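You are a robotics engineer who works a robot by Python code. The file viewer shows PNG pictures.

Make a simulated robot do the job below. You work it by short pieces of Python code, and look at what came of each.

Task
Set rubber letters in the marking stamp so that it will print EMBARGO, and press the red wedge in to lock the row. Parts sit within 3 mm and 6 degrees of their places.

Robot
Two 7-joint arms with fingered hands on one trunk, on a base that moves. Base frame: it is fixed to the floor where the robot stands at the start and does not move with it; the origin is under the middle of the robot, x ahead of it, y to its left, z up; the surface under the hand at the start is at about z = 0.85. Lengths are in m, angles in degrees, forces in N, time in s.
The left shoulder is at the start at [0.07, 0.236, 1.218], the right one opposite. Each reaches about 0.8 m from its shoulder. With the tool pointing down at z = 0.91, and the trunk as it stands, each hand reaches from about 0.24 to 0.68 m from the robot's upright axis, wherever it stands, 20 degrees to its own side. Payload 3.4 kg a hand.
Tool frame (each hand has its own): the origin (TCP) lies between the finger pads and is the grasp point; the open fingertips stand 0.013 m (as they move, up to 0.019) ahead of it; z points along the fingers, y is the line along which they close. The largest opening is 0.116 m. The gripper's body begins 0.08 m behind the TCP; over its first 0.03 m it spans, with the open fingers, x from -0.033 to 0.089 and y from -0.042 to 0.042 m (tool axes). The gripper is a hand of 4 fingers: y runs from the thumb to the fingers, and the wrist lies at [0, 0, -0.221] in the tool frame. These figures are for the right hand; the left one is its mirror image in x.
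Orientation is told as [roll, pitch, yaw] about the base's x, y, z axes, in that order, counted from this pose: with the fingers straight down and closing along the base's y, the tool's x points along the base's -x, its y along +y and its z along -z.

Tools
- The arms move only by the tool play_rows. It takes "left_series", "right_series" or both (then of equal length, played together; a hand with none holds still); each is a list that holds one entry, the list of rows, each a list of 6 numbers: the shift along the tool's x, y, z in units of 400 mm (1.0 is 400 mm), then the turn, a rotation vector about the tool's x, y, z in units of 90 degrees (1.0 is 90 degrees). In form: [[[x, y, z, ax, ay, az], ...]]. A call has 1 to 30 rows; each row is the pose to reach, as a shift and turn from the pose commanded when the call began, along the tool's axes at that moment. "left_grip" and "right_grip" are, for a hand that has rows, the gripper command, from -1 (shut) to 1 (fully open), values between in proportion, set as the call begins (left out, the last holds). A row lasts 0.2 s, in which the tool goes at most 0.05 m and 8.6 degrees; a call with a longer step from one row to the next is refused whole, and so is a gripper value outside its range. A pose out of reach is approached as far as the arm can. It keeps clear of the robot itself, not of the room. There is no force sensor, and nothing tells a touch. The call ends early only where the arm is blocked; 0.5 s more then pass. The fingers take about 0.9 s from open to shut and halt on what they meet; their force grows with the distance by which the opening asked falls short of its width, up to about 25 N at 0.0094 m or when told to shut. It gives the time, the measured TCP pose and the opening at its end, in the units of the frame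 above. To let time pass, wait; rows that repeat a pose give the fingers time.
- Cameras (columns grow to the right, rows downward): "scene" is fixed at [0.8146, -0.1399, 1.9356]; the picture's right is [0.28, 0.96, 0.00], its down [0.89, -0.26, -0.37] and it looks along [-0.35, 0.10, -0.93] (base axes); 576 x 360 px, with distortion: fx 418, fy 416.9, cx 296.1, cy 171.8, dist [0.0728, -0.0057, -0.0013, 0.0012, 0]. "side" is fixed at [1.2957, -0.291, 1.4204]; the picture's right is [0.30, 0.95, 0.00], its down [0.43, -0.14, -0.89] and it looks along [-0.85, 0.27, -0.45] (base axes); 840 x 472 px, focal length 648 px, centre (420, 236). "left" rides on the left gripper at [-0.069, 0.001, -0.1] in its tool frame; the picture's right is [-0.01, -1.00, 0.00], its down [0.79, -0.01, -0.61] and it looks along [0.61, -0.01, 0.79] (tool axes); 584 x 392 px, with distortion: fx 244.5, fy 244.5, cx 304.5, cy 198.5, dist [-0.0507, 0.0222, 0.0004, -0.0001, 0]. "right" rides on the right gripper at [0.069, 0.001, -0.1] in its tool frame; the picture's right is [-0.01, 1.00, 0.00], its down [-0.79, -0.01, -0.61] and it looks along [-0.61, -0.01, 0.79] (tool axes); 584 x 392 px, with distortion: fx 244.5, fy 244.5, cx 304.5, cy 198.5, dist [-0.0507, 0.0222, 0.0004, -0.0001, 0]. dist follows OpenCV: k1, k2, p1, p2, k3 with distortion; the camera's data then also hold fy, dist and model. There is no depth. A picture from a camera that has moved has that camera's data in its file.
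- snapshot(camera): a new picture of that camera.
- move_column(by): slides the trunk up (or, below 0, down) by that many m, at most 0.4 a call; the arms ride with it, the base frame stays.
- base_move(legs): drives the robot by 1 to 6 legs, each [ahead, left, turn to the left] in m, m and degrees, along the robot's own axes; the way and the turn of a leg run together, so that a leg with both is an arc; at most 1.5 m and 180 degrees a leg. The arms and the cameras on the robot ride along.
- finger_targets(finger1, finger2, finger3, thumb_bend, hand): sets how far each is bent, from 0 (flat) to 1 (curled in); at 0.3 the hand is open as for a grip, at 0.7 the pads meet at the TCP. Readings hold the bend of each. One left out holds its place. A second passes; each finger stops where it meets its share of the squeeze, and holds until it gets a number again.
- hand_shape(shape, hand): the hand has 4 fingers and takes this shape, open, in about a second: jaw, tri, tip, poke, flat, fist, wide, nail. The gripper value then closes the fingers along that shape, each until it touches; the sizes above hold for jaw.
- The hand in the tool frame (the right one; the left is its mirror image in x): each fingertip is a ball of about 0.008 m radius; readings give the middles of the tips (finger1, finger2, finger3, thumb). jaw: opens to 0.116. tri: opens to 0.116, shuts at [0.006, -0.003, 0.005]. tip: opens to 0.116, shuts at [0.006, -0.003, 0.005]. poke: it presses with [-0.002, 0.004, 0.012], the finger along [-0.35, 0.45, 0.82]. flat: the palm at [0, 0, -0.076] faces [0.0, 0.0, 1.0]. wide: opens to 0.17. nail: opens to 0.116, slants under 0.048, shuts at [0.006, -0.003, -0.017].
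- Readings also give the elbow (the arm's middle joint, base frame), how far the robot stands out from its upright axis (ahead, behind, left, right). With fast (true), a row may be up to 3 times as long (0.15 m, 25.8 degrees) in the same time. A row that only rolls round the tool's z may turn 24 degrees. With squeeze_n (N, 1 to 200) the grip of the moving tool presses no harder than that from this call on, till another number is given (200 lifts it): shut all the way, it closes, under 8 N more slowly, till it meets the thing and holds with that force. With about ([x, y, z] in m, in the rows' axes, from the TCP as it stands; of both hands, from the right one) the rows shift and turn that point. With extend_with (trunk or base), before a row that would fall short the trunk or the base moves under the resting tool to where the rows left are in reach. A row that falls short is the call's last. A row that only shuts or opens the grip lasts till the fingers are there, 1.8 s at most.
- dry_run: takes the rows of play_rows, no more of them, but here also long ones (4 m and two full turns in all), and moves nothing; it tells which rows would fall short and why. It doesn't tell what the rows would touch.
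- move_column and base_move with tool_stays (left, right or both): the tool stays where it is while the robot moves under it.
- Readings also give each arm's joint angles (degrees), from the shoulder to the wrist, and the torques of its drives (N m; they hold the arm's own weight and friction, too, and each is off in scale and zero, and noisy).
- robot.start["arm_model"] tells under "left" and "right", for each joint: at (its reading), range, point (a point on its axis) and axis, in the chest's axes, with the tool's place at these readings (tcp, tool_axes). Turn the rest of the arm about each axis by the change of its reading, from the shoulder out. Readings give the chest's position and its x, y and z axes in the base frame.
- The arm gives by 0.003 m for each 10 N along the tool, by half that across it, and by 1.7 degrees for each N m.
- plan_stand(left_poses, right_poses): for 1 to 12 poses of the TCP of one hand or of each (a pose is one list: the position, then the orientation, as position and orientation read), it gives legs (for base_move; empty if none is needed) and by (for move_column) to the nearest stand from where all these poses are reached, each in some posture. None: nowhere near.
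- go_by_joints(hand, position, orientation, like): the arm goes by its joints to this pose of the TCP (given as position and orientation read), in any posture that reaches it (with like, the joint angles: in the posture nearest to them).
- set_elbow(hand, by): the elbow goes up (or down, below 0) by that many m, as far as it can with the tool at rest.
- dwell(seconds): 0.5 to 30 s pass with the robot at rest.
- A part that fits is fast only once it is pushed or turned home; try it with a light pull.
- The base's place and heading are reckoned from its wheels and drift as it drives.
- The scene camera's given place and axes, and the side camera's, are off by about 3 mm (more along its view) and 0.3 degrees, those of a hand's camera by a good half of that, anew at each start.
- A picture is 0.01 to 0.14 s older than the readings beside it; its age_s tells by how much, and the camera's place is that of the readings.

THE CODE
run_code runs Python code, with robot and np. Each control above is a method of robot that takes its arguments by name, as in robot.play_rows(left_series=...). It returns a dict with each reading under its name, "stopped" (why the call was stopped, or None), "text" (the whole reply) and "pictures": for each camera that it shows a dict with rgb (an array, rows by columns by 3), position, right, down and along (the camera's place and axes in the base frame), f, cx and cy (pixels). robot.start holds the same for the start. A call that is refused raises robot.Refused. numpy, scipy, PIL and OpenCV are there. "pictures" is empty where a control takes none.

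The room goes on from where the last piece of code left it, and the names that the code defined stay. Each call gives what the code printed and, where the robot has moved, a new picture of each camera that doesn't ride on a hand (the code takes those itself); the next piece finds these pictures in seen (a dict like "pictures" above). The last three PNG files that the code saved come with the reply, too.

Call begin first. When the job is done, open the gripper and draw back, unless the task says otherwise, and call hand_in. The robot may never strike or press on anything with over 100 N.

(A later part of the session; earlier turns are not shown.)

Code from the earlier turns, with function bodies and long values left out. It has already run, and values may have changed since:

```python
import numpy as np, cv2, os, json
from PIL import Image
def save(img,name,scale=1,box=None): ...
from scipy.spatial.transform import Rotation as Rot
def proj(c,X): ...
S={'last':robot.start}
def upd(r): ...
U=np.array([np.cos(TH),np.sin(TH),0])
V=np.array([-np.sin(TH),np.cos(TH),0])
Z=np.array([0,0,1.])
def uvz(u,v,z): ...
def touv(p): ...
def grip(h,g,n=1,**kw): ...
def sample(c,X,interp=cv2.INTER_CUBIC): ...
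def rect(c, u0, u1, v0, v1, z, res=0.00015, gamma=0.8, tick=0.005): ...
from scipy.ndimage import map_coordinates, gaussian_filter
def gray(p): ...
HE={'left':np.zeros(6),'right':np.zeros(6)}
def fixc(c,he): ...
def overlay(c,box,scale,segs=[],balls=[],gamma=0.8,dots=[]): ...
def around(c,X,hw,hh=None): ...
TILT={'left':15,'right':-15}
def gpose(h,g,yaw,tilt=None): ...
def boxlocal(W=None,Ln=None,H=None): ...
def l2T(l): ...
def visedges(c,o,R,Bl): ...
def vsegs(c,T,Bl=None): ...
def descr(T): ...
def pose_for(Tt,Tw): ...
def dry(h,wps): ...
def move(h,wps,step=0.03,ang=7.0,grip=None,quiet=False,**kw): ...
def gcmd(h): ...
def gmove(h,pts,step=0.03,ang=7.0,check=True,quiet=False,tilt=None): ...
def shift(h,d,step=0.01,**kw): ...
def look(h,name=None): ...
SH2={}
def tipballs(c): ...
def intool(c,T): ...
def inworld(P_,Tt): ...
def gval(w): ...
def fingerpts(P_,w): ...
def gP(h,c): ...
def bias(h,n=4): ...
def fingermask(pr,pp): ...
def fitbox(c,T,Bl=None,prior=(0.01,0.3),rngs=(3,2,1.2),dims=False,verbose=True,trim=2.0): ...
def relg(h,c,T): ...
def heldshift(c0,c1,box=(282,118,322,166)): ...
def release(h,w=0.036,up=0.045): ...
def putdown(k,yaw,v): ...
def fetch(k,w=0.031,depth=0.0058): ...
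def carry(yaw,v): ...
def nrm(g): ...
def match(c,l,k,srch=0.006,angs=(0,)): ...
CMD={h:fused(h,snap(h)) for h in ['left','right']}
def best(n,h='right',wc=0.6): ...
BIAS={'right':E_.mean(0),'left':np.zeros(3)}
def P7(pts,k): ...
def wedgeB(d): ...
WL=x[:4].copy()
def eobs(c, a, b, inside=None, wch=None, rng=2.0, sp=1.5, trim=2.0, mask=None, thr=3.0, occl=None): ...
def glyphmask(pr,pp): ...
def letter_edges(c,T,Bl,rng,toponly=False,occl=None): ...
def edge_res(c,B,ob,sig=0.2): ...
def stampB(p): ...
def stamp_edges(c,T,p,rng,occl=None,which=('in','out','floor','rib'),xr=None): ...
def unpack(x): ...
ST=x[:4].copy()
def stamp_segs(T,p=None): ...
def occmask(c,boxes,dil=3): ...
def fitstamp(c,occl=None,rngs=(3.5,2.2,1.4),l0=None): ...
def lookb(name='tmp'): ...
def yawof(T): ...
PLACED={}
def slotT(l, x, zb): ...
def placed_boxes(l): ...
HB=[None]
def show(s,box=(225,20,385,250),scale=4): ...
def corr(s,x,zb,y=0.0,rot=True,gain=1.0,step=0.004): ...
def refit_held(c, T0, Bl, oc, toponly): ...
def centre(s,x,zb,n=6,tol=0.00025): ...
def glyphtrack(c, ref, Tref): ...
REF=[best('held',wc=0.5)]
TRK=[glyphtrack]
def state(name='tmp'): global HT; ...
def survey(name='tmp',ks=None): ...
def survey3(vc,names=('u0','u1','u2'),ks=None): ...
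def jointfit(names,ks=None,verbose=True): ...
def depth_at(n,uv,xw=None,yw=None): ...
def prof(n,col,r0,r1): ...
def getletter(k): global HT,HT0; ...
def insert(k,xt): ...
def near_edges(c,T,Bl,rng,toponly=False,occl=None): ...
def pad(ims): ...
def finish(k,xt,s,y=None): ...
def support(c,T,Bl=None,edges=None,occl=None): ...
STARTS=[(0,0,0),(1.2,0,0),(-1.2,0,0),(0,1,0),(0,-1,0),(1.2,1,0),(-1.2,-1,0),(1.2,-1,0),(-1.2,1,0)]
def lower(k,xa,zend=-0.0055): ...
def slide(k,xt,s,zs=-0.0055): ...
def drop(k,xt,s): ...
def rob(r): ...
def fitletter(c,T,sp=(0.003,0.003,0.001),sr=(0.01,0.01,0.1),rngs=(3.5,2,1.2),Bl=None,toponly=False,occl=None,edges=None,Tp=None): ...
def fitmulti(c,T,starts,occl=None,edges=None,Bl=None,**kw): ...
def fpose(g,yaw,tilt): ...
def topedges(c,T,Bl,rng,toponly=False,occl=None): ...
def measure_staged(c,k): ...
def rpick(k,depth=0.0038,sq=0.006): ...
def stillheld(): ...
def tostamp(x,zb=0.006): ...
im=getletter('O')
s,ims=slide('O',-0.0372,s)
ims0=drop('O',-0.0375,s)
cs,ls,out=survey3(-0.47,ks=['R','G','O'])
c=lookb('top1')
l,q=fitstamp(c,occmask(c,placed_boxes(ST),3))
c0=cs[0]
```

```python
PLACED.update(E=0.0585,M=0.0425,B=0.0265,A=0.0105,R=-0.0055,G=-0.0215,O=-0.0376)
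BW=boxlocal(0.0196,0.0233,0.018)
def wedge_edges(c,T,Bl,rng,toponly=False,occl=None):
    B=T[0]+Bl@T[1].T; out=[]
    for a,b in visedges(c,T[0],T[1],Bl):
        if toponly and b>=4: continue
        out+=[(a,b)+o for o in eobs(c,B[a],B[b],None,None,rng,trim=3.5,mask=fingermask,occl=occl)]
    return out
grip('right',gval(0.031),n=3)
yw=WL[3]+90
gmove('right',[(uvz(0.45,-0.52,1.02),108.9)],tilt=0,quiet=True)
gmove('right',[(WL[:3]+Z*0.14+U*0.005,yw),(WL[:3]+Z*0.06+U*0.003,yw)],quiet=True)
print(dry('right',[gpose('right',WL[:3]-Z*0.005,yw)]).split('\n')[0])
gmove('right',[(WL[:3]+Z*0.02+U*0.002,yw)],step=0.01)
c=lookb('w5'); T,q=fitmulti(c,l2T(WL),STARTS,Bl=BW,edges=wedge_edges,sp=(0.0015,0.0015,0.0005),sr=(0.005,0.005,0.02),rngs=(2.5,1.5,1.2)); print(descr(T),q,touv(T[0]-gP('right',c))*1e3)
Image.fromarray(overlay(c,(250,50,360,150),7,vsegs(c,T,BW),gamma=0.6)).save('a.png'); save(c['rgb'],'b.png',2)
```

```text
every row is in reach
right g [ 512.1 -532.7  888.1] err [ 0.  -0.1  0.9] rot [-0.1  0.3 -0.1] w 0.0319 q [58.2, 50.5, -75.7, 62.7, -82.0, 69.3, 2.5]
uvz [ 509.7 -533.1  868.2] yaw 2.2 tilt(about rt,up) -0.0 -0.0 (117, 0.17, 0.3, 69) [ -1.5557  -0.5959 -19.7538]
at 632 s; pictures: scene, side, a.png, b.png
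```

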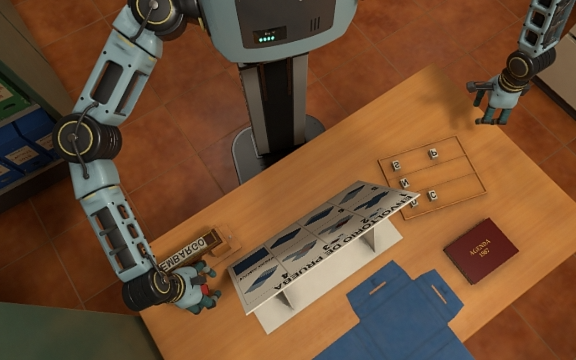

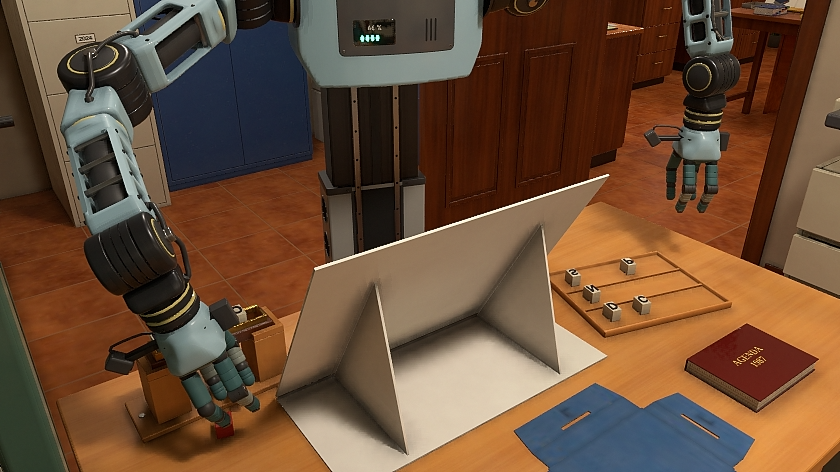

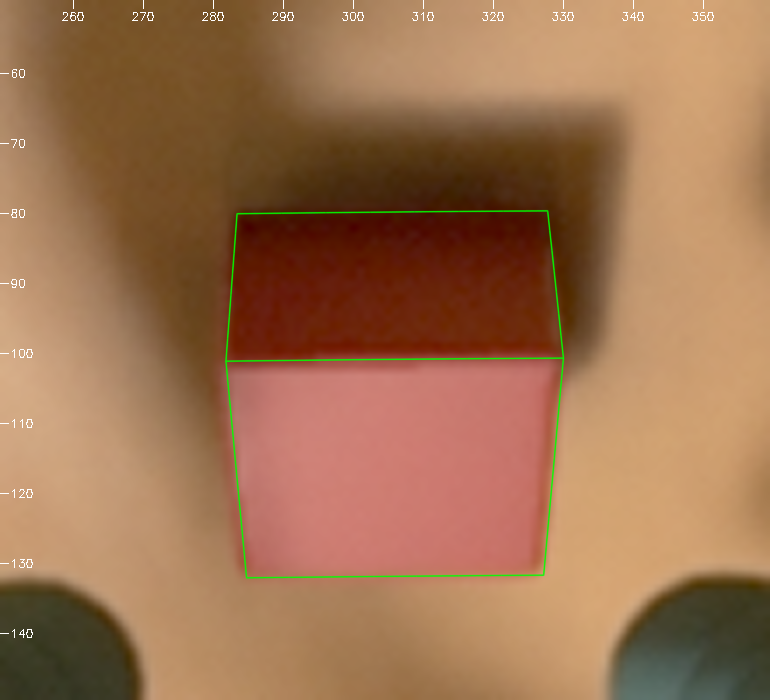

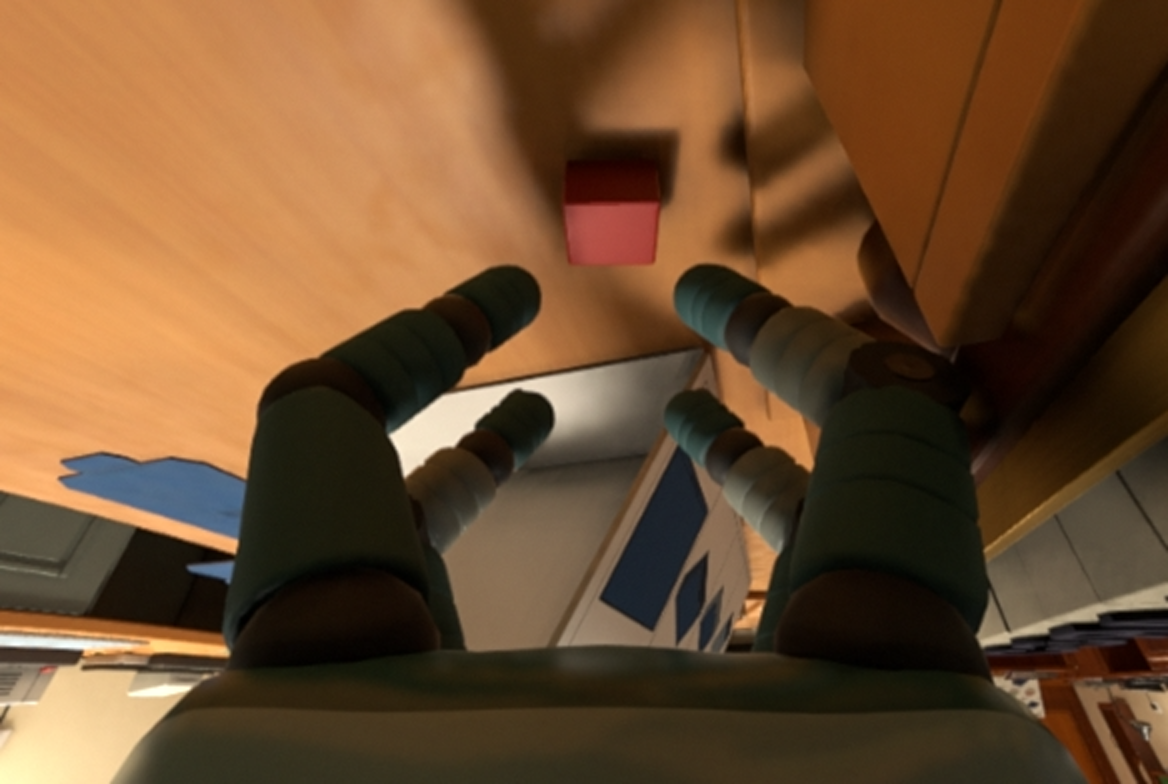

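```python
BW=boxlocal(0.0198,0.024,0.018)
TILT['right']=-10
gmove('right',[(gcmd('right')+U*0.001,yw)],ang=4,quiet=True)
def fitw(c,T0,sp=(0.001,0.001,0.0004),sr=(0.005,0.005,0.015)): return fitmulti(c,T0,STARTS[:5],Bl=BW,edges=wedge_edges,sp=sp,sr=sr,rngs=(2.5,1.5,1.2))
c=lookb(); T,q=fitw(c,T); T0=T; depth=0.004; d=T[0]-Z*depth-gP('right',c); print(descr(T),q,touv(d)*1e3)
g=gcmd('right')+d
gmove('right',[(np.r_[g[:2],g[2]+0.012]+U*0.001,yw),(g+Z*0.0003,yw)],step=0.005,check=False)
for i in range(3):
    c=lookb(); T,q=fitw(c,T0); d=T[0]-Z*depth-gP('right',c); dl=T[1].T@d; print('offset',dl*1e3,q)
    if (abs(dl[1])<0.0005 and abs(dl[0])<0.001 and abs(d[2])<0.0008) or i==2: break
    shift('right',d*0.7,quiet=True)
a=overlay(c,(245,90,365,190),5,vsegs(c,T,BW),gamma=0.6); Tt=intool(c,T)
assert abs(gP('right',c)[2]-(0.868-depth))<0.0015
r=grip('right',gval(0.024-0.006),n=4); print(r['right_bend'],r['right_grip_width'])
shift('right',Z*0.004+U*0.003,step=0.004,quiet=True); shift('right',Z*0.016+U*0.015,step=0.006,quiet=True); upd(robot.dwell(seconds=0.5))
c=lookb('held'); T,q=fitmulti(c,inworld(c['P'],Tt),STARTS,Bl=BW,edges=wedge_edges,sp=(0.0008,0.001,0.0005),sr=(0.02,0.02,0.02),rngs=(2.5,1.5,1.2))
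print('held',descr(T),q,'rel',np.round(touv(T[0]-gP('right',c))*1e3,2))
HT0=HT=intool(c,T); REF[0]=c; HB[0]=BW
Image.fromarray(np.hstack([a,overlay(c,(245,90,365,190),5,vsegs(c,T,BW),gamma=0.6),overlay(c,(245,90,365,190),5,gamma=0.6)])).save('a.png')
```

```text
uvz [ 510.4 -532.1  868.1] yaw 2.1 tilt(about rt,up) -0.0 -0.1 (101, 0.25, 1.8, 44) [ -1.665    0.3689 -24.4499]
right g [ 511.4 -532.3  864. ] err [-2.8  0.6  0.5] rot [-0.3  0.2 -0.3] w 0.0319 q [59.1, 48.0, -80.7, 65.3, -92.9, 66.7, 12.2]
offset [ 0.2649  0.4688 -0.0869] (108, 0.15, 0.6, 60)
[0.63, 0.68, 0.68, 0.63] 0.0174
held uvz [ 528.5 -532.1  888.1] yaw 1.8 tilt(about rt,up) 0.0 -0.7 (112, 0.19, 0.4, 61) rel [ 0.24 -0.3   3.71]
at 640 s; pictures: scene, side, a.png
```

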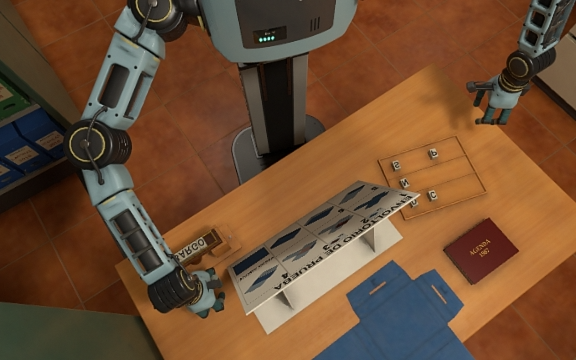

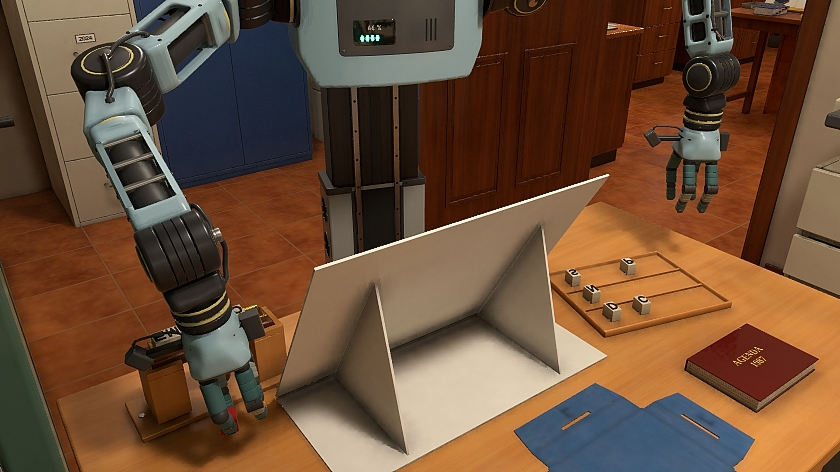

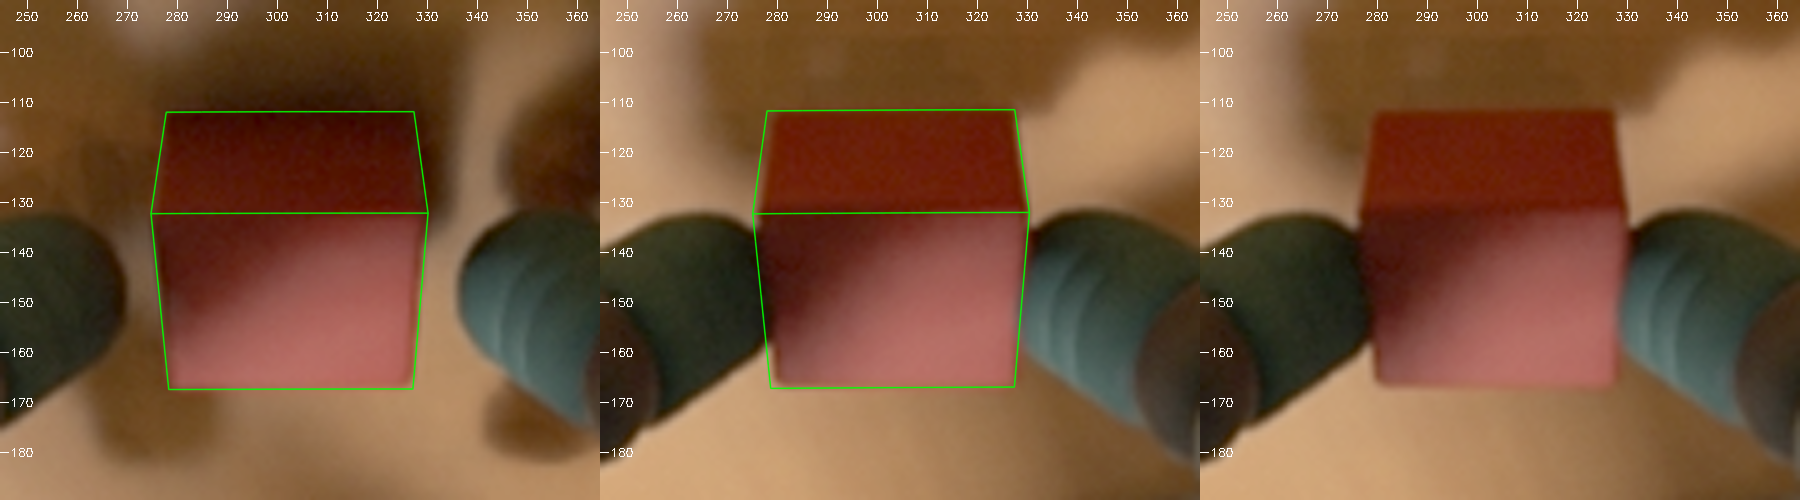

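```python
BW=boxlocal(0.0197,0.0233,0.018); HB[0]=BW
T,q=fitmulti(c,T,STARTS,Bl=BW,edges=wedge_edges,sp=(0.0008,0.001,0.0004),sr=(0.01,0.01,0.02),rngs=(2,1.5,1.2))
print('held',descr(T),q,'rel',np.round(touv(T[0]-gP('right',c))*1e3,2)); HT0=HT=intool(c,T)
a=overlay(c,(255,95,350,185),5,vsegs(c,T,BW),gamma=0.6)
def redmap(im):
    f=im.astype(np.float32)+3; R_,G_,B_=f[...,0],f[...,1],f[...,2]
    return np.clip(((R_-G_)-(G_-B_)*1.0)/(R_+G_)*4,0,1).astype(np.float32)
def wedgetrack(c,ref,Tref):
    q=proj(ref,Tref[0]+BW[:4]@Tref[1].T); x0,y0=np.floor(q.min(0)).astype(int)+[-5,6]; x1,y1=np.ceil(q.max(0)).astype(int)+5
    a=cv2.resize(redmap(ref['rgb'])[y0:y1,x0:x1],None,fx=8,fy=8,interpolation=cv2.INTER_CUBIC)
    b=cv2.resize(redmap(c['rgb'])[y0-7:y1+7,x0-7:x1+7],None,fx=8,fy=8,interpolation=cv2.INTER_CUBIC)
    m=cv2.matchTemplate(b,a,cv2.TM_CCOEFF_NORMED); iy,ix=np.unravel_index(m.argmax(),m.shape)
    return np.array([ix/8-7,iy/8-7]),float(m.max())
TRK[0]=wedgetrack
g=gcmd('right')
gmove('right',[(g+U*0.005+Z*0.02,yw),(np.r_[(g+U*0.005)[:2],1.005],yw)],step=0.015,quiet=True); stillheld()
gmove('right',[(uvz(0.433,-0.452,1.005),108.9)],step=0.015,quiet=True); stillheld()
def wslot(l,x,zb):
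    o,R=l2T(l); return (o+R@np.array([x,0,zb+0.018]),R)
P_=pose_for(HT0,wslot(ST,-0.0585,0.006)); move('right',[(P_[0]-BIAS['right'],P_[1])],step=0.008)
s=state('wg0')
Image.fromarray(pad([a,show(s,(235,10,375,210),5)])).save('a.png')
```

```text
held uvz [ 528.2 -532.1  888.1] yaw 1.7 tilt(about rt,up) 0.0 -0.8 (112, 0.19, 0.1, 69) rel [ 0.   -0.3   3.78]
  in hand: slip [1. 0.] 0.98
  in hand: slip [-0.375 -1.5  ] 0.96
right g [ 433.9 -450.7  969.1] err [-0.8  1.9  0.5] rot [-0.2  0.  -0.2] w 0.0194 q [64.7, 68.3, -80.7, 108.6, -93.5, 76.1, 19.5]
  bottom [-58.61   0.76   5.29] top [-58.68   0.78  23.29] rot [-0.1 -0.2 -0.2] | st [-0.8  0.1  0.6] (94, 0.08) slip px [-0.25  -1.625] 0.96
at 646 s; pictures: scene, side, a.png
```

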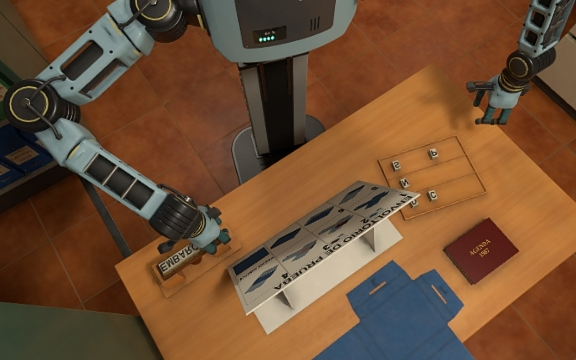

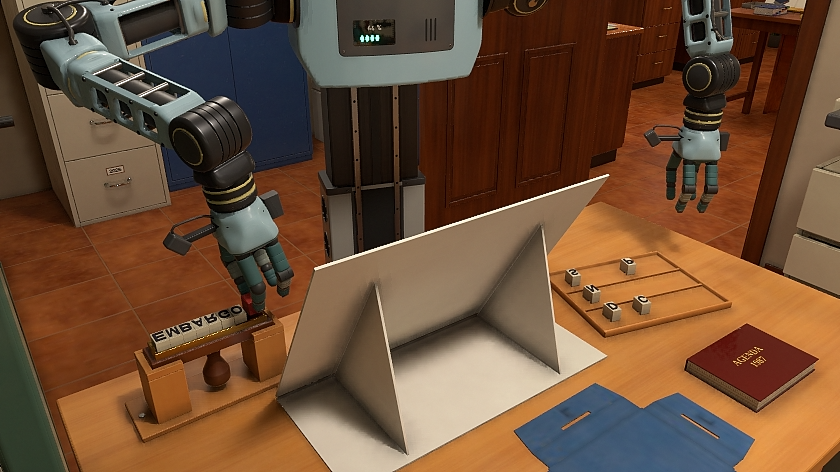

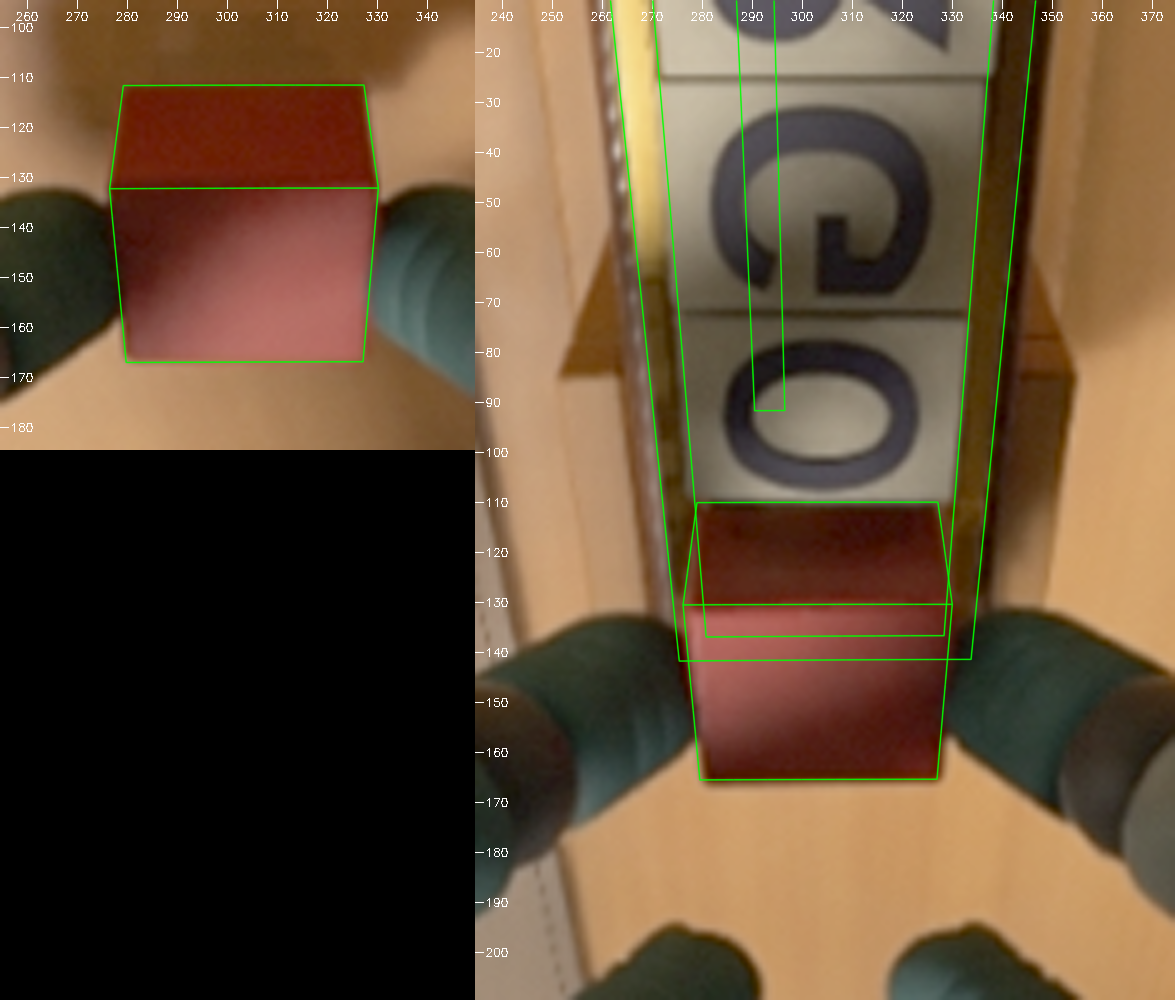

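```python
def divlines(c,l,xs):
    o,R=l2T(l); out=[]
    for x0 in xs:
        ss=np.arange(-0.0025,0.00251,0.00005); ys=np.r_[np.linspace(-0.0112,-0.0095,6),np.linspace(0.0095,0.0112,6)]
        X=o+np.stack(np.broadcast_arrays(x0+ss[:,None],ys[None,:],0.012),-1)@R.T
        uv=proj(c,X[len(ss)//2,0])[0]
        if not(8<uv[1]<320): out.append(np.nan); continue
        g=np.log(gray(sample(c,X))+5).mean(1); g=gaussian_filter(g,2)-gaussian_filter(g,16,mode='nearest'); out.append(x0+ss[10:-10][g[10:-10].argmin()])
    return np.array(out)
DIV=np.array([0.003,-0.0132,-0.0295])
for n in ('u0','u1','u2','top1'):
    c=best(n,wc=0.5); l,q=fitstamp(c,occmask(c,placed_boxes(ST),3)); print(n,divlines(c,l,DIV)*1e3,q)
c=best('u0',wc=0.5); l,q=fitstamp(c,occmask(c,placed_boxes(ST),3)); DIV=divlines(c,l,DIV)
def wstate(name='tmp'):
    s=state(name); dx=divlines(s['c'],s['l'],DIV)-DIV; print('     joints dx',np.round(dx*1e3,2),end=' ')
    dx=np.nanmean(dx[1:]); s['bot'][0]-=dx; s['top'][0]-=dx; print('-> bottom',np.round(s['bot']*1e3,2))
    return s
s=wstate()
corr(s,-0.0568,0.002,rot=False,gain=0.8,step=0.002); s=wstate()
for i in range(6):
    if abs(s['bot'][1])<0.0003 and abs(s['bot'][0]+0.0560)<0.0003: break
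    corr(s,-0.0560,0.0015,rot=False,gain=0.6,step=0.002); s=wstate()
Image.fromarray(show(s,(250,40,360,190),6)).save('a.png')
```

```text
u0 [  3.15 -13.   -29.4 ] (200, 0.15)
u1 [   nan -13.05 -29.4 ] (207, 0.15)
u2 [  3.25 -12.85 -29.2 ] (209, 0.08)
top1 [  3.   -12.9  -29.45] (201, 0.09)
  bottom [-58.61   0.82   5.25] top [-58.68   0.85  23.25] rot [-0.1 -0.2 -0.2] | st [-0.8  0.1  0.6] (96, 0.07) slip px [-0.375 -1.625] 0.96
     joints dx [ nan 0.55 0.65] -> bottom [-59.21   0.82   5.25]
  bottom [-56.74   0.28   3.12] top [-56.8    0.3   21.11] rot [-0.  -0.2 -0.1] | st [-0.5  0.   0.1] (92, 0.08) slip px [-0.625 -1.5  ] 0.97
     joints dx [ nan 0.45 0.6 ] -> bottom [-57.27   0.28   3.12]
  bottom [-56.07  -0.26   1.64] top [-56.13  -0.24  19.64] rot [-0.1 -0.2 -0.2] | st [-0.7  0.   0.5] (98, 0.07) slip px [ 0.   -1.75] 0.97
     joints dx [nan 0.5 0.6] -> bottom [-56.62  -0.26   1.64]
  bottom [-55.13   0.41   2.03] top [-55.18   0.42  20.03] rot [-0.  -0.2 -0.1] | st [-0.8  0.  -0. ] (95, 0.07) slip px [-0.5   -1.875] 0.97
     joints dx [ nan 0.55 0.7 ] -> bottom [-55.76   0.41   2.03]
  bottom [-55.17  -0.14   1.42] top [-55.24  -0.12  19.42] rot [-0.1 -0.2 -0.1] | st [-0.8  0.   0.1] (95, 0.09) slip px [-0.5  -1.75] 0.97
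     joints dx [ nan 1.15 1.2 ] -> bottom [-56.35  -0.14   1.42]
  bottom [-55.13   0.32   1.67] top [-55.19   0.34  19.67] rot [-0.1 -0.2 -0.1] | st [-0.9  0.1 -0.1] (84, 0.07) slip px [-0.625 -1.625] 0.98
     joints dx [  nan -0.05  0.4 ] -> bottom [-55.31   0.32   1.67]
  bottom [-55.23   0.19   1.59] top [-55.29   0.21  19.59] rot [-0.1 -0.2 -0.1] | st [-1.   0.1 -0.1] (90, 0.07) slip px [-0.25  -1.875] 0.97
     joints dx [ nan -0.2  0.2] -> bottom [-55.23   0.19   1.59]
  bottom [-55.73  -0.49   1.21] top [-55.79  -0.47  19.21] rot [-0.1 -0.2 -0.2] | st [-0.2  0.   0.3] (92, 0.08) slip px [ 0.    -1.875] 0.97
     joints dx [nan 0.3 0.4] -> bottom [-56.08  -0.49   1.21]
at 653 s; pictures: scene, side, a.png
```

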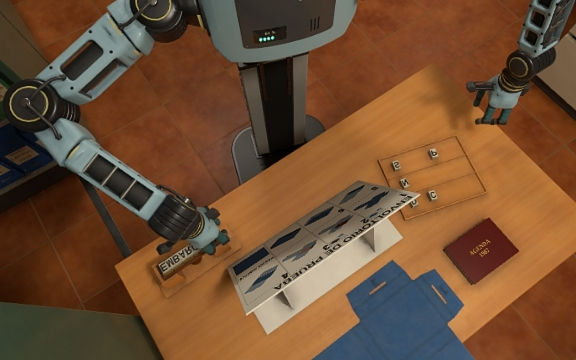

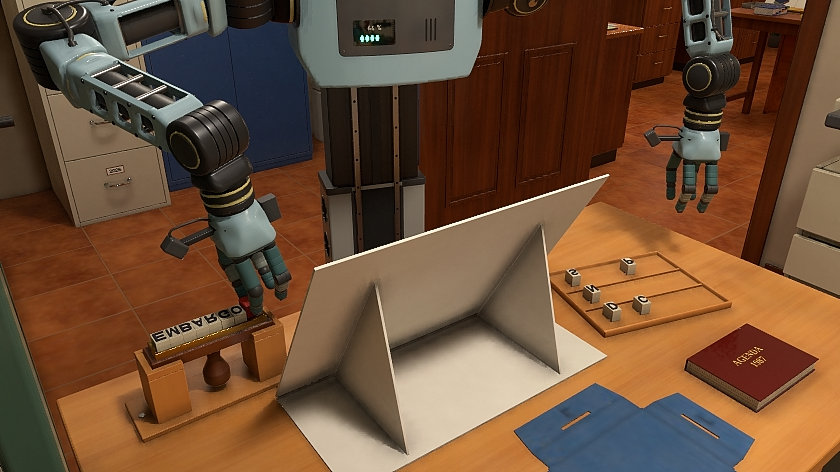

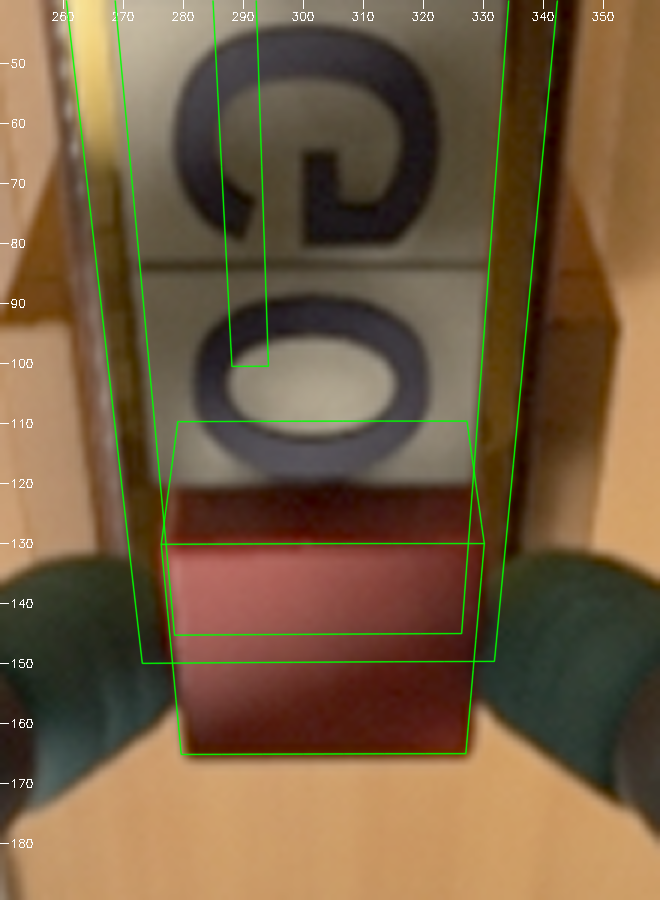

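```python
d0=s['d'].copy(); ims=[]
for zb in (-0.0012,-0.0032,-0.005):
    corr(s,None,zb,y=s['bot'][1]*0.4,rot=False,step=0.0015); s=wstate(); ims.append(overlay(s['c'],(255,60,350,190),5,gamma=0.6))
    print(S['last']['right_joint torques'])
    if s['d'][1]-d0[1]>1.2 or s['bot'][2]>zb+0.0015: print('resists'); break
Image.fromarray(pad(ims)).save('a.png')
```

```text
bottom [-55.91  -0.36  -0.65] top [-55.97  -0.34  17.35] rot [-0.1 -0.2 -0.1] | st [-1.   0.1 -0. ] (62, 0.08) slip px [-0.125 -2.   ] 0.97
     joints dx [ nan 0.25 0.5 ] -> bottom [-56.28  -0.36  -0.65]
[10.38, 3.65, 3.76, 1.2, 0.14, -0.08, -0.18]
  bottom [-55.63   0.19  -3.31] top [-55.7    0.21  14.69] rot [-0.  -0.2 -0.1] | st [-0.7  0.   0.5] (100, 0.09) slip px [ 0.125 -1.75 ] 0.98
     joints dx [ nan 0.35 0.45] -> bottom [-56.03   0.19  -3.31]
[10.29, 3.41, 3.91, 1.55, 0.14, -0.1, -0.16]
  bottom [-55.85  -0.17  -4.95] top [-55.93  -0.14  13.05] rot [-0.1 -0.3 -0.1] | st [-1.   0.1 -0.4] (80, 0.05) slip px [-0.125 -2.125] 0.96
     joints dx [ nan 0.7  0.85] -> bottom [-56.62  -0.17  -4.95]
[9.91, 3.34, 3.76, 1.09, 0.27, -0.07, -0.15]
at 656 s; pictures: scene, side, a.png
```

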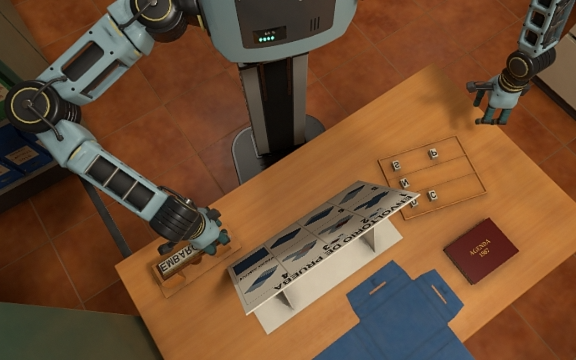

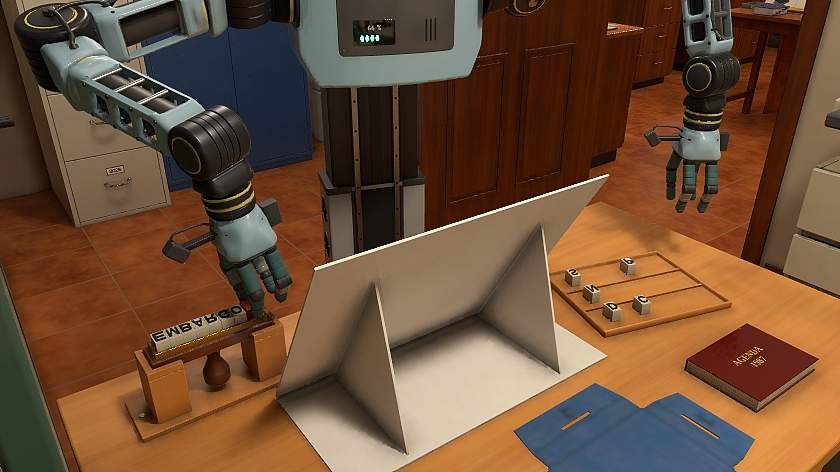

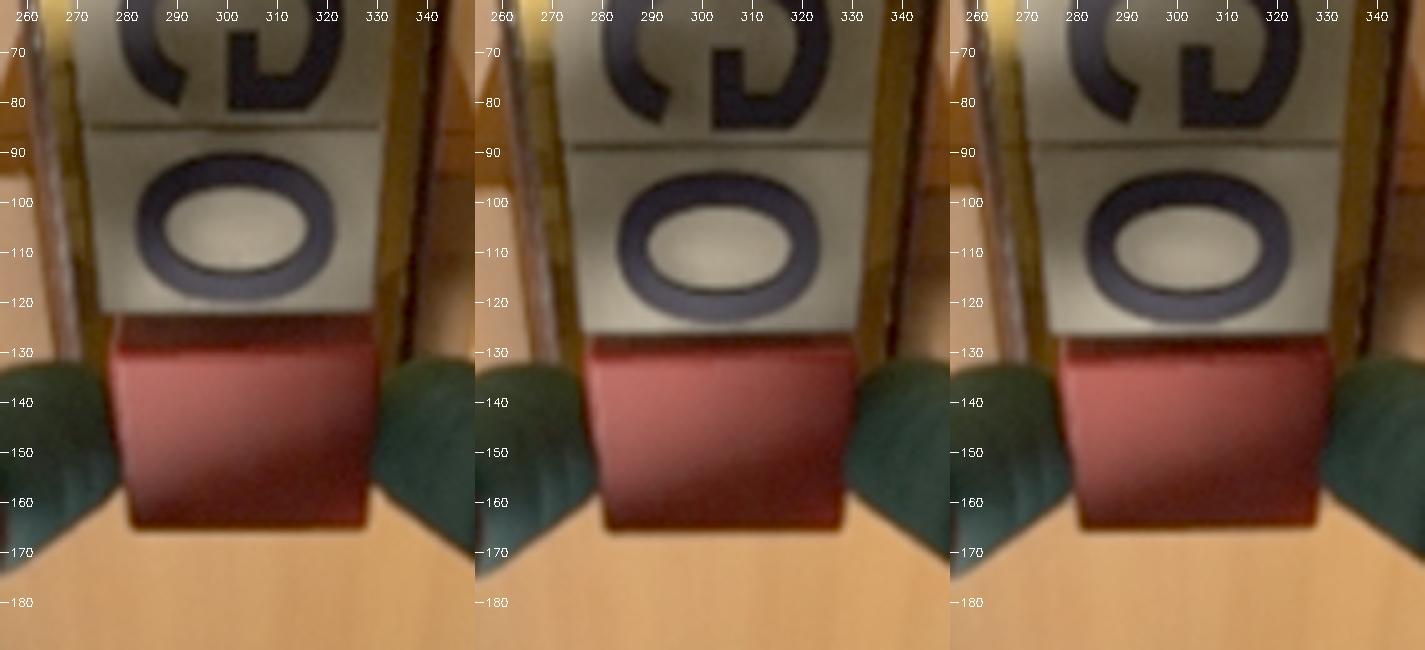

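```python
corr(s,None,-0.006,y=None,rot=False,step=0.0015); s=wstate(); ims=[overlay(s['c'],(255,60,350,190),4,gamma=0.6)]
grip('right',gval(0.034),n=3)
c=lookb(); ims.append(overlay(c,(255,60,350,190),4,gamma=0.6))
shift('right',Z*0.025,step=0.008,quiet=True)
def wsurvey(tag):
    grip('right',gval(0.07),n=3)
    views=[(uvz(0.433,-0.46,0.988),108.9,30),(uvz(0.433,-0.475,0.985),108.9,-20),(uvz(0.425,-0.46,0.99),18.9,-20)]
    cs=[];ls=[]
    for i,(g,y,t) in enumerate(views):
        gmove('right',[(g,y)],tilt=t,quiet=True); c=lookb(tag+str(i))
        l,q=fitstamp(c,occmask(c,placed_boxes(ST)+[wslot(ST,-0.056,-0.005)[0]+BW@l2T(ST)[1].T],3)); cs.append(c); ls.append(l)
    return cs,ls
cs,ls=wsurvey('x')
for c,l in zip(cs,ls):
    T=wslot(l,-0.056,-0.008); ims.append(overlay(c,around(c,T[0],45,65),4,vsegs(c,T,BW)[:],gamma=0.6))
Image.fromarray(pad(ims)).save('a.png')
Image.fromarray(overlay(cs[2],around(cs[2],T[0]-V*0.02,75,45),8,gamma=0.6)).save('b.png')
```

```text
bottom [-55.84  -0.17  -5.11] top [-55.92  -0.14  12.89] rot [-0.1 -0.3 -0.1] | st [-1.   0.1 -0.7] (58, 0.06) slip px [-0.25 -1.75] 0.96
     joints dx [ nan 0.55 0.65] -> bottom [-56.44  -0.17  -5.11]
at 668 s; pictures: scene, side, a.png, b.png
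```

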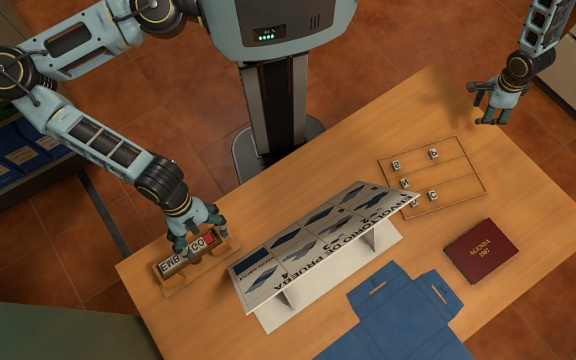

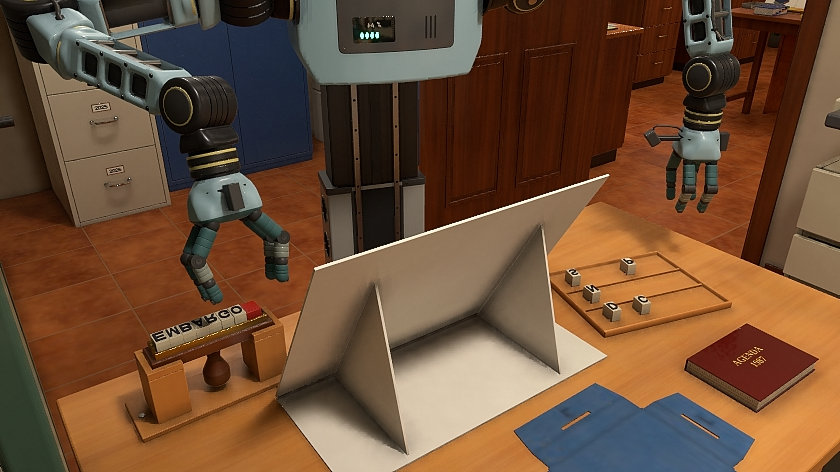

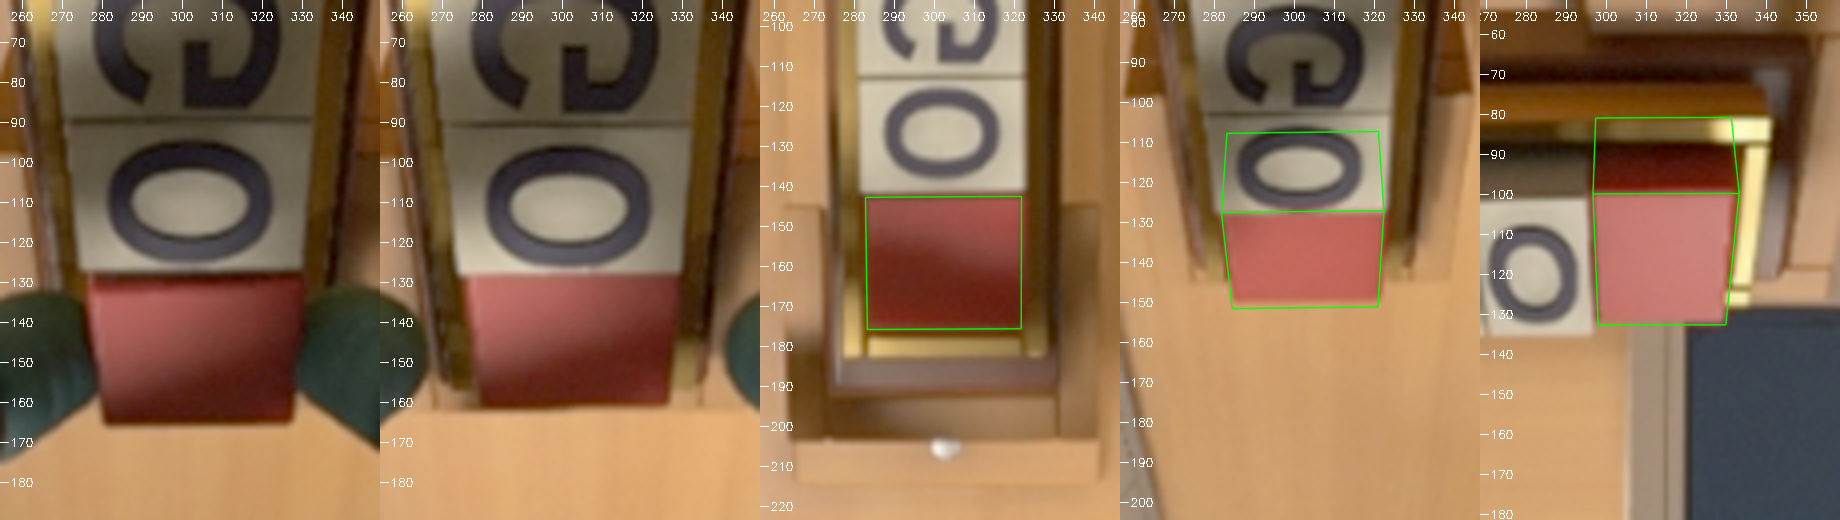

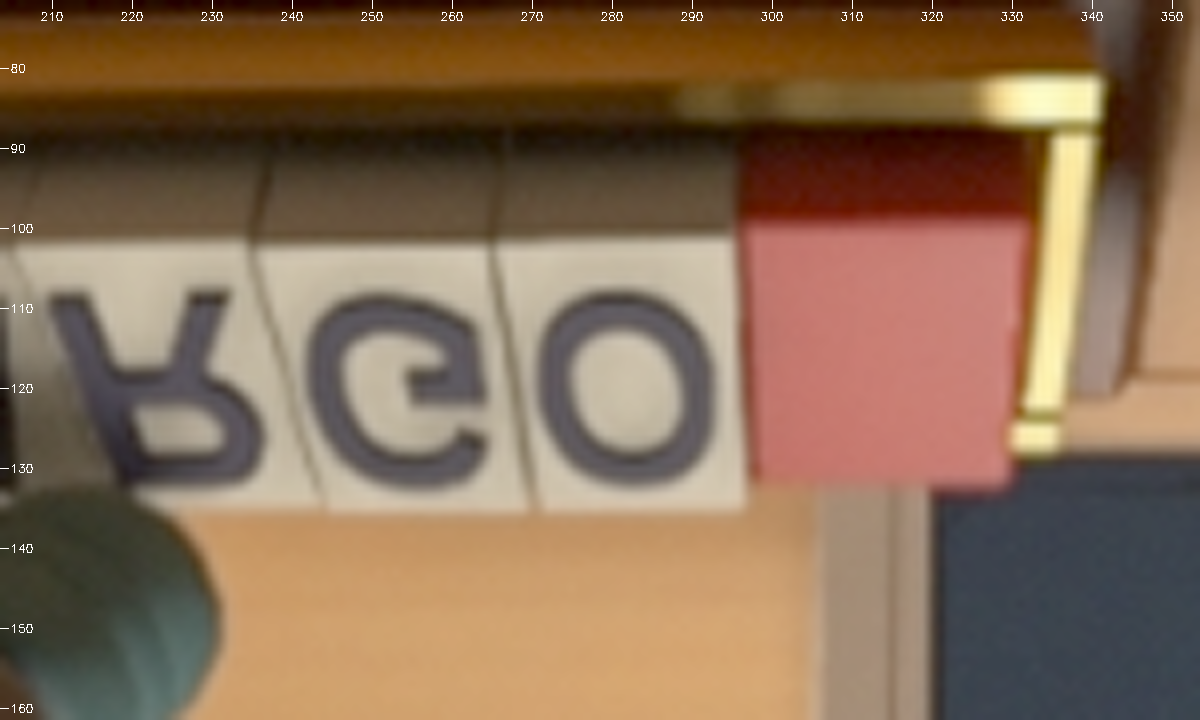

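```python
AM=robot.start['arm_model']['right']
def jac(r):
    q=np.radians(np.array(r['right_joint angles'])-AM['at']); Rr=np.eye(3); t=np.zeros(3); ax=[];pt=[]
    for i in range(7):
        a=Rr@np.array(AM['axis'][i]); p=Rr@np.array(AM['point'][i])+t; ax.append(a); pt.append(p)
        Q=Rot.from_rotvec(a/np.linalg.norm(a)*q[i]).as_matrix(); Rr=Q@Rr; t=Q@(t-p)+p
    tcp=Rr@np.array(AM['tcp'])+t
    return np.array([np.cross(a,tcp-p) for a,p in zip(ax,pt)])
gw=wslot(ST,-0.0562,-0.008)[0]; print(touv(gw))
gmove('right',[(uvz(0.433,-0.455,1.0),108.9)],tilt=-10,quiet=True)
r=grip('right',-1,n=4); print(r['right_bend'],r['right_fingertips'])
gmove('right',[(gw+Z*0.016-BIAS['right'],108.9)],tilt=-10,step=0.008)
c=lookb(); l,q=fitstamp(c,occmask(c,placed_boxes(ST)+[gw+BW@l2T(ST)[1].T],3)); dx=divlines(c,l,DIV)-DIV; print(touv((l-ST)[:3])*1e3,q,dx*1e3)
o,R=l2T(l); print('tip mid in stamp frame',(R.T@(gP('right',c)-o))*1e3)
Image.fromarray(overlay(c,(235,40,375,210),5,vsegs(c,wslot(l,-0.0562,-0.008),BW),tipballs(c),gamma=0.6)).save('a.png')
```

```text
[ 0.433  -0.4535  0.9586]
[0.71, 0.72, 0.71, 0.7] [[0.02, 0.0057, 0.0044], [-0.0191, 0.0032, 0.0034], [-0.0191, -0.0063, 0.004], [0.0181, -0.0028, 0.0037]]
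right g [ 434.  -453.4  974.9] err [-1.7  1.1  1.6] rot [-0.   0.3 -0.2] w 0.0001 q [63.5, 68.6, -78.6, 108.7, -93.9, 77.0, 20.0]
[-0.8677  0.0582 -0.1348] (103, 0.06) [nan 0.2 0.4]
tip mid in stamp frame [-56.7567   0.6001  26.8227]
at 676 s; pictures: scene, side, a.png
```

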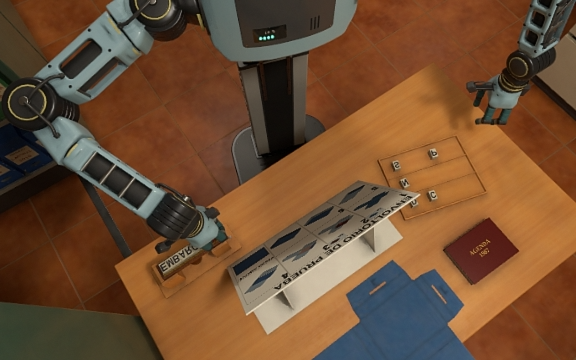

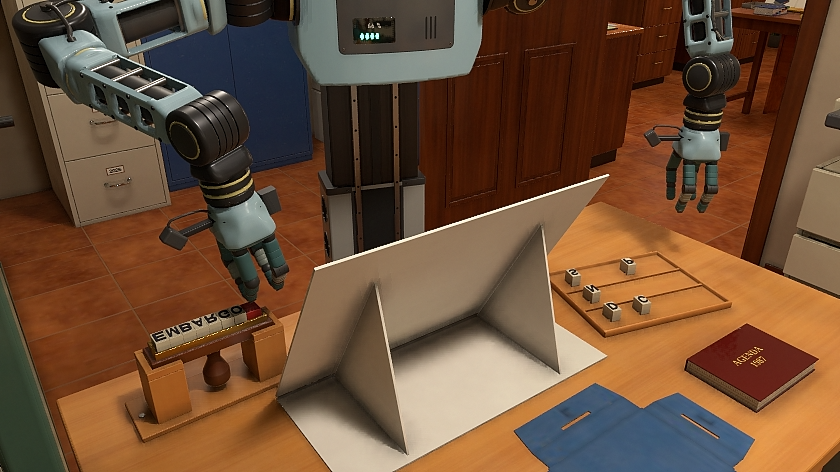

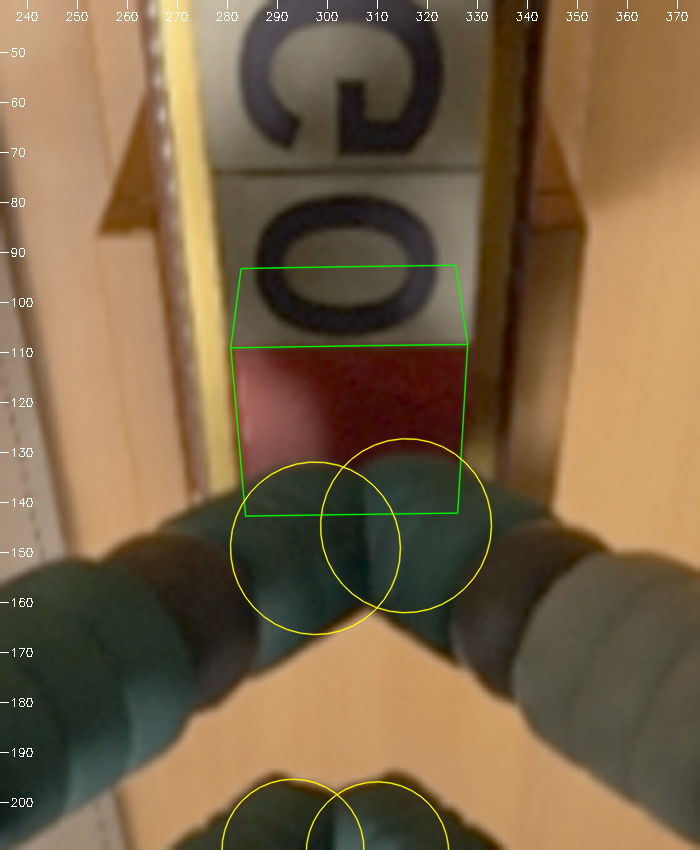

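```python
shift('right',-Z*0.004+U*0.0005,step=0.003,quiet=True); shift('right',-Z*0.003,step=0.002,quiet=True)
r=S['last']; tq0=np.array(r['right_joint torques']); c=lookb(); z0=CMD['right'][0][2]; e0=(c['P'][0]-CMD['right'][0])[2]
ims=[overlay(c,(255,70,355,190),4,gamma=0.6)]
def pstate():
    r=S['last']; look('right','tmp'); c=fixc(SH2['tmp'],HE['right']); J=jac(r); F=np.linalg.lstsq(J[:4],(np.array(r['right_joint torques'])-tq0)[:4],rcond=0.05)[0]
    e=(c['P'][0]-CMD['right'][0])[2]
    print('cmd down %.1f'%((z0-CMD['right'][0][2])*1e3),'defl %.1f'%((e-BIAS['right'][2])*1e3),'F',np.round(F,1),r['right_bend'],np.round(c['tips'][[0,3]]*1e3).tolist())
    return c,-F[2],e-BIAS['right'][2]
for i in range(8):
    shift('right',-Z*0.002,step=0.001,quiet=True); c,Fz,e=pstate()
    if i%2==1: ims.append(overlay(c,(255,70,355,190),4,gamma=0.6))
    if Fz>21 or e>0.0068: break
ims.append(overlay(c,(255,70,355,190),4,gamma=0.6))
Image.fromarray(pad(ims[-4:])).save('a.png')
```

```text
cmd down 2.0 defl 2.9 F [ 0.6 -0.5 -4.8] [0.71, 0.72, 0.71, 0.7] [[20.0, 6.0, 4.0], [18.0, -3.0, 4.0]]
cmd down 4.0 defl 4.6 F [ 0.3 -0.3 -8. ] [0.71, 0.72, 0.71, 0.7] [[20.0, 6.0, 4.0], [18.0, -3.0, 4.0]]
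cmd down 6.0 defl 6.4 F [  3.4   3.2 -13.3] [0.71, 0.72, 0.71, 0.7] [[20.0, 6.0, 4.0], [18.0, -4.0, 4.0]]
time: 680.3
left_position: [0.4268, 0.4827, 0.9554]
left_orientation: [0.1, 0.3, -109.9]
left_grip_width: 0.0352
left_shape: jaw
left_bend: [0.58, 0.58, 0.58, 0.58]
left_fingertips: [[-0.0187, 0.0264, 0.0048], [0.0189, 0.0265, 0.0041], [0.0192, -0.0262, 0.0056], [-0.019, -0.026, 0.0052]]
left_joint angles: [-32.5, 138.2, -33.5, 115.4, 144.4, -17.1, -36.6]
left_joint torques: [7.32, 6.38, 1.1, -1.89, -0.09, 0.0, -0.12]
left_elbow: [0.3226, 0.4329, 1.4637]
right_position: [0.5512, -0.2698, 0.976]
right_orientation: [0.3, -9.3, 108.5]
right_grip_width: 0.0001
right_shape: tip
right_bend: [0.71, 0.72, 0.71, 0.7]
right_fingertips: [[0.0194, 0.0046, 0.0039], [-0.0191, 0.0032, 0.0034], [-0.0191, -0.0063, 0.004], [0.0179, -0.0041, 0.0038]]
right_joint angles: [65.4, 67.8, -82.0, 107.7, -94.3, 75.6, 20.2]
right_joint torques: [4.48, 1.34, 0.85, -0.05, -0.31, -0.55, -0.15]
right_elbow: [0.321, -0.4739, 1.2637]
right joints allow a turn about the tool's z of: [150.0, -190.0]
trunk travel left (down, up): [-0.816, 0.124]
robot x, y, heading: [0.13, 0.0045, 0.2]
stands out: [0.484, 0.263, 0.528, 0.544]
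chest position: [0.1297, 0.0021, 1.3112]
chest axes: [[1.0, 0.0022, 0.0003], [-0.0022, 1.0, -0.0012], [-0.0003, 0.0012, 1.0]]
Traceback (most recent call last):
  File "code85", line 11, in <module>
    shift('right',-Z*0.002,step=0.001,quiet=True); c,Fz,e=pstate()
    ~~~~~^^^^^^^^^^^^^^^^^^^^^^^^^^^^^^^^^^^^^^^^
  File "code24", line 52, in shift
    def shift(h,d,step=0.01,**kw): return move(h,[(CMD[h][0]+np.array(d),CMD[h][1])],step,**kw)
                                          ~~~~^^^^^^^^^^^^^^^^^^^^^^^^^^^^^^^^^^^^^^^^^^^^^^^^^
  File "code24", line 37, in move
    r=play(h,mkrows(p0,Ra,wps,step,ang),grip,**kw)
  File "code24", line 28, in play
    print(r['text']); CMD[h]=pose(h); raise RuntimeError('stopped/short')
                                      ^^^^^^^^^^^^^^^^^^^^^^^^^^^^^^^^^^^
RuntimeError: stopped/short
at 680 s; pictures: scene, side
```

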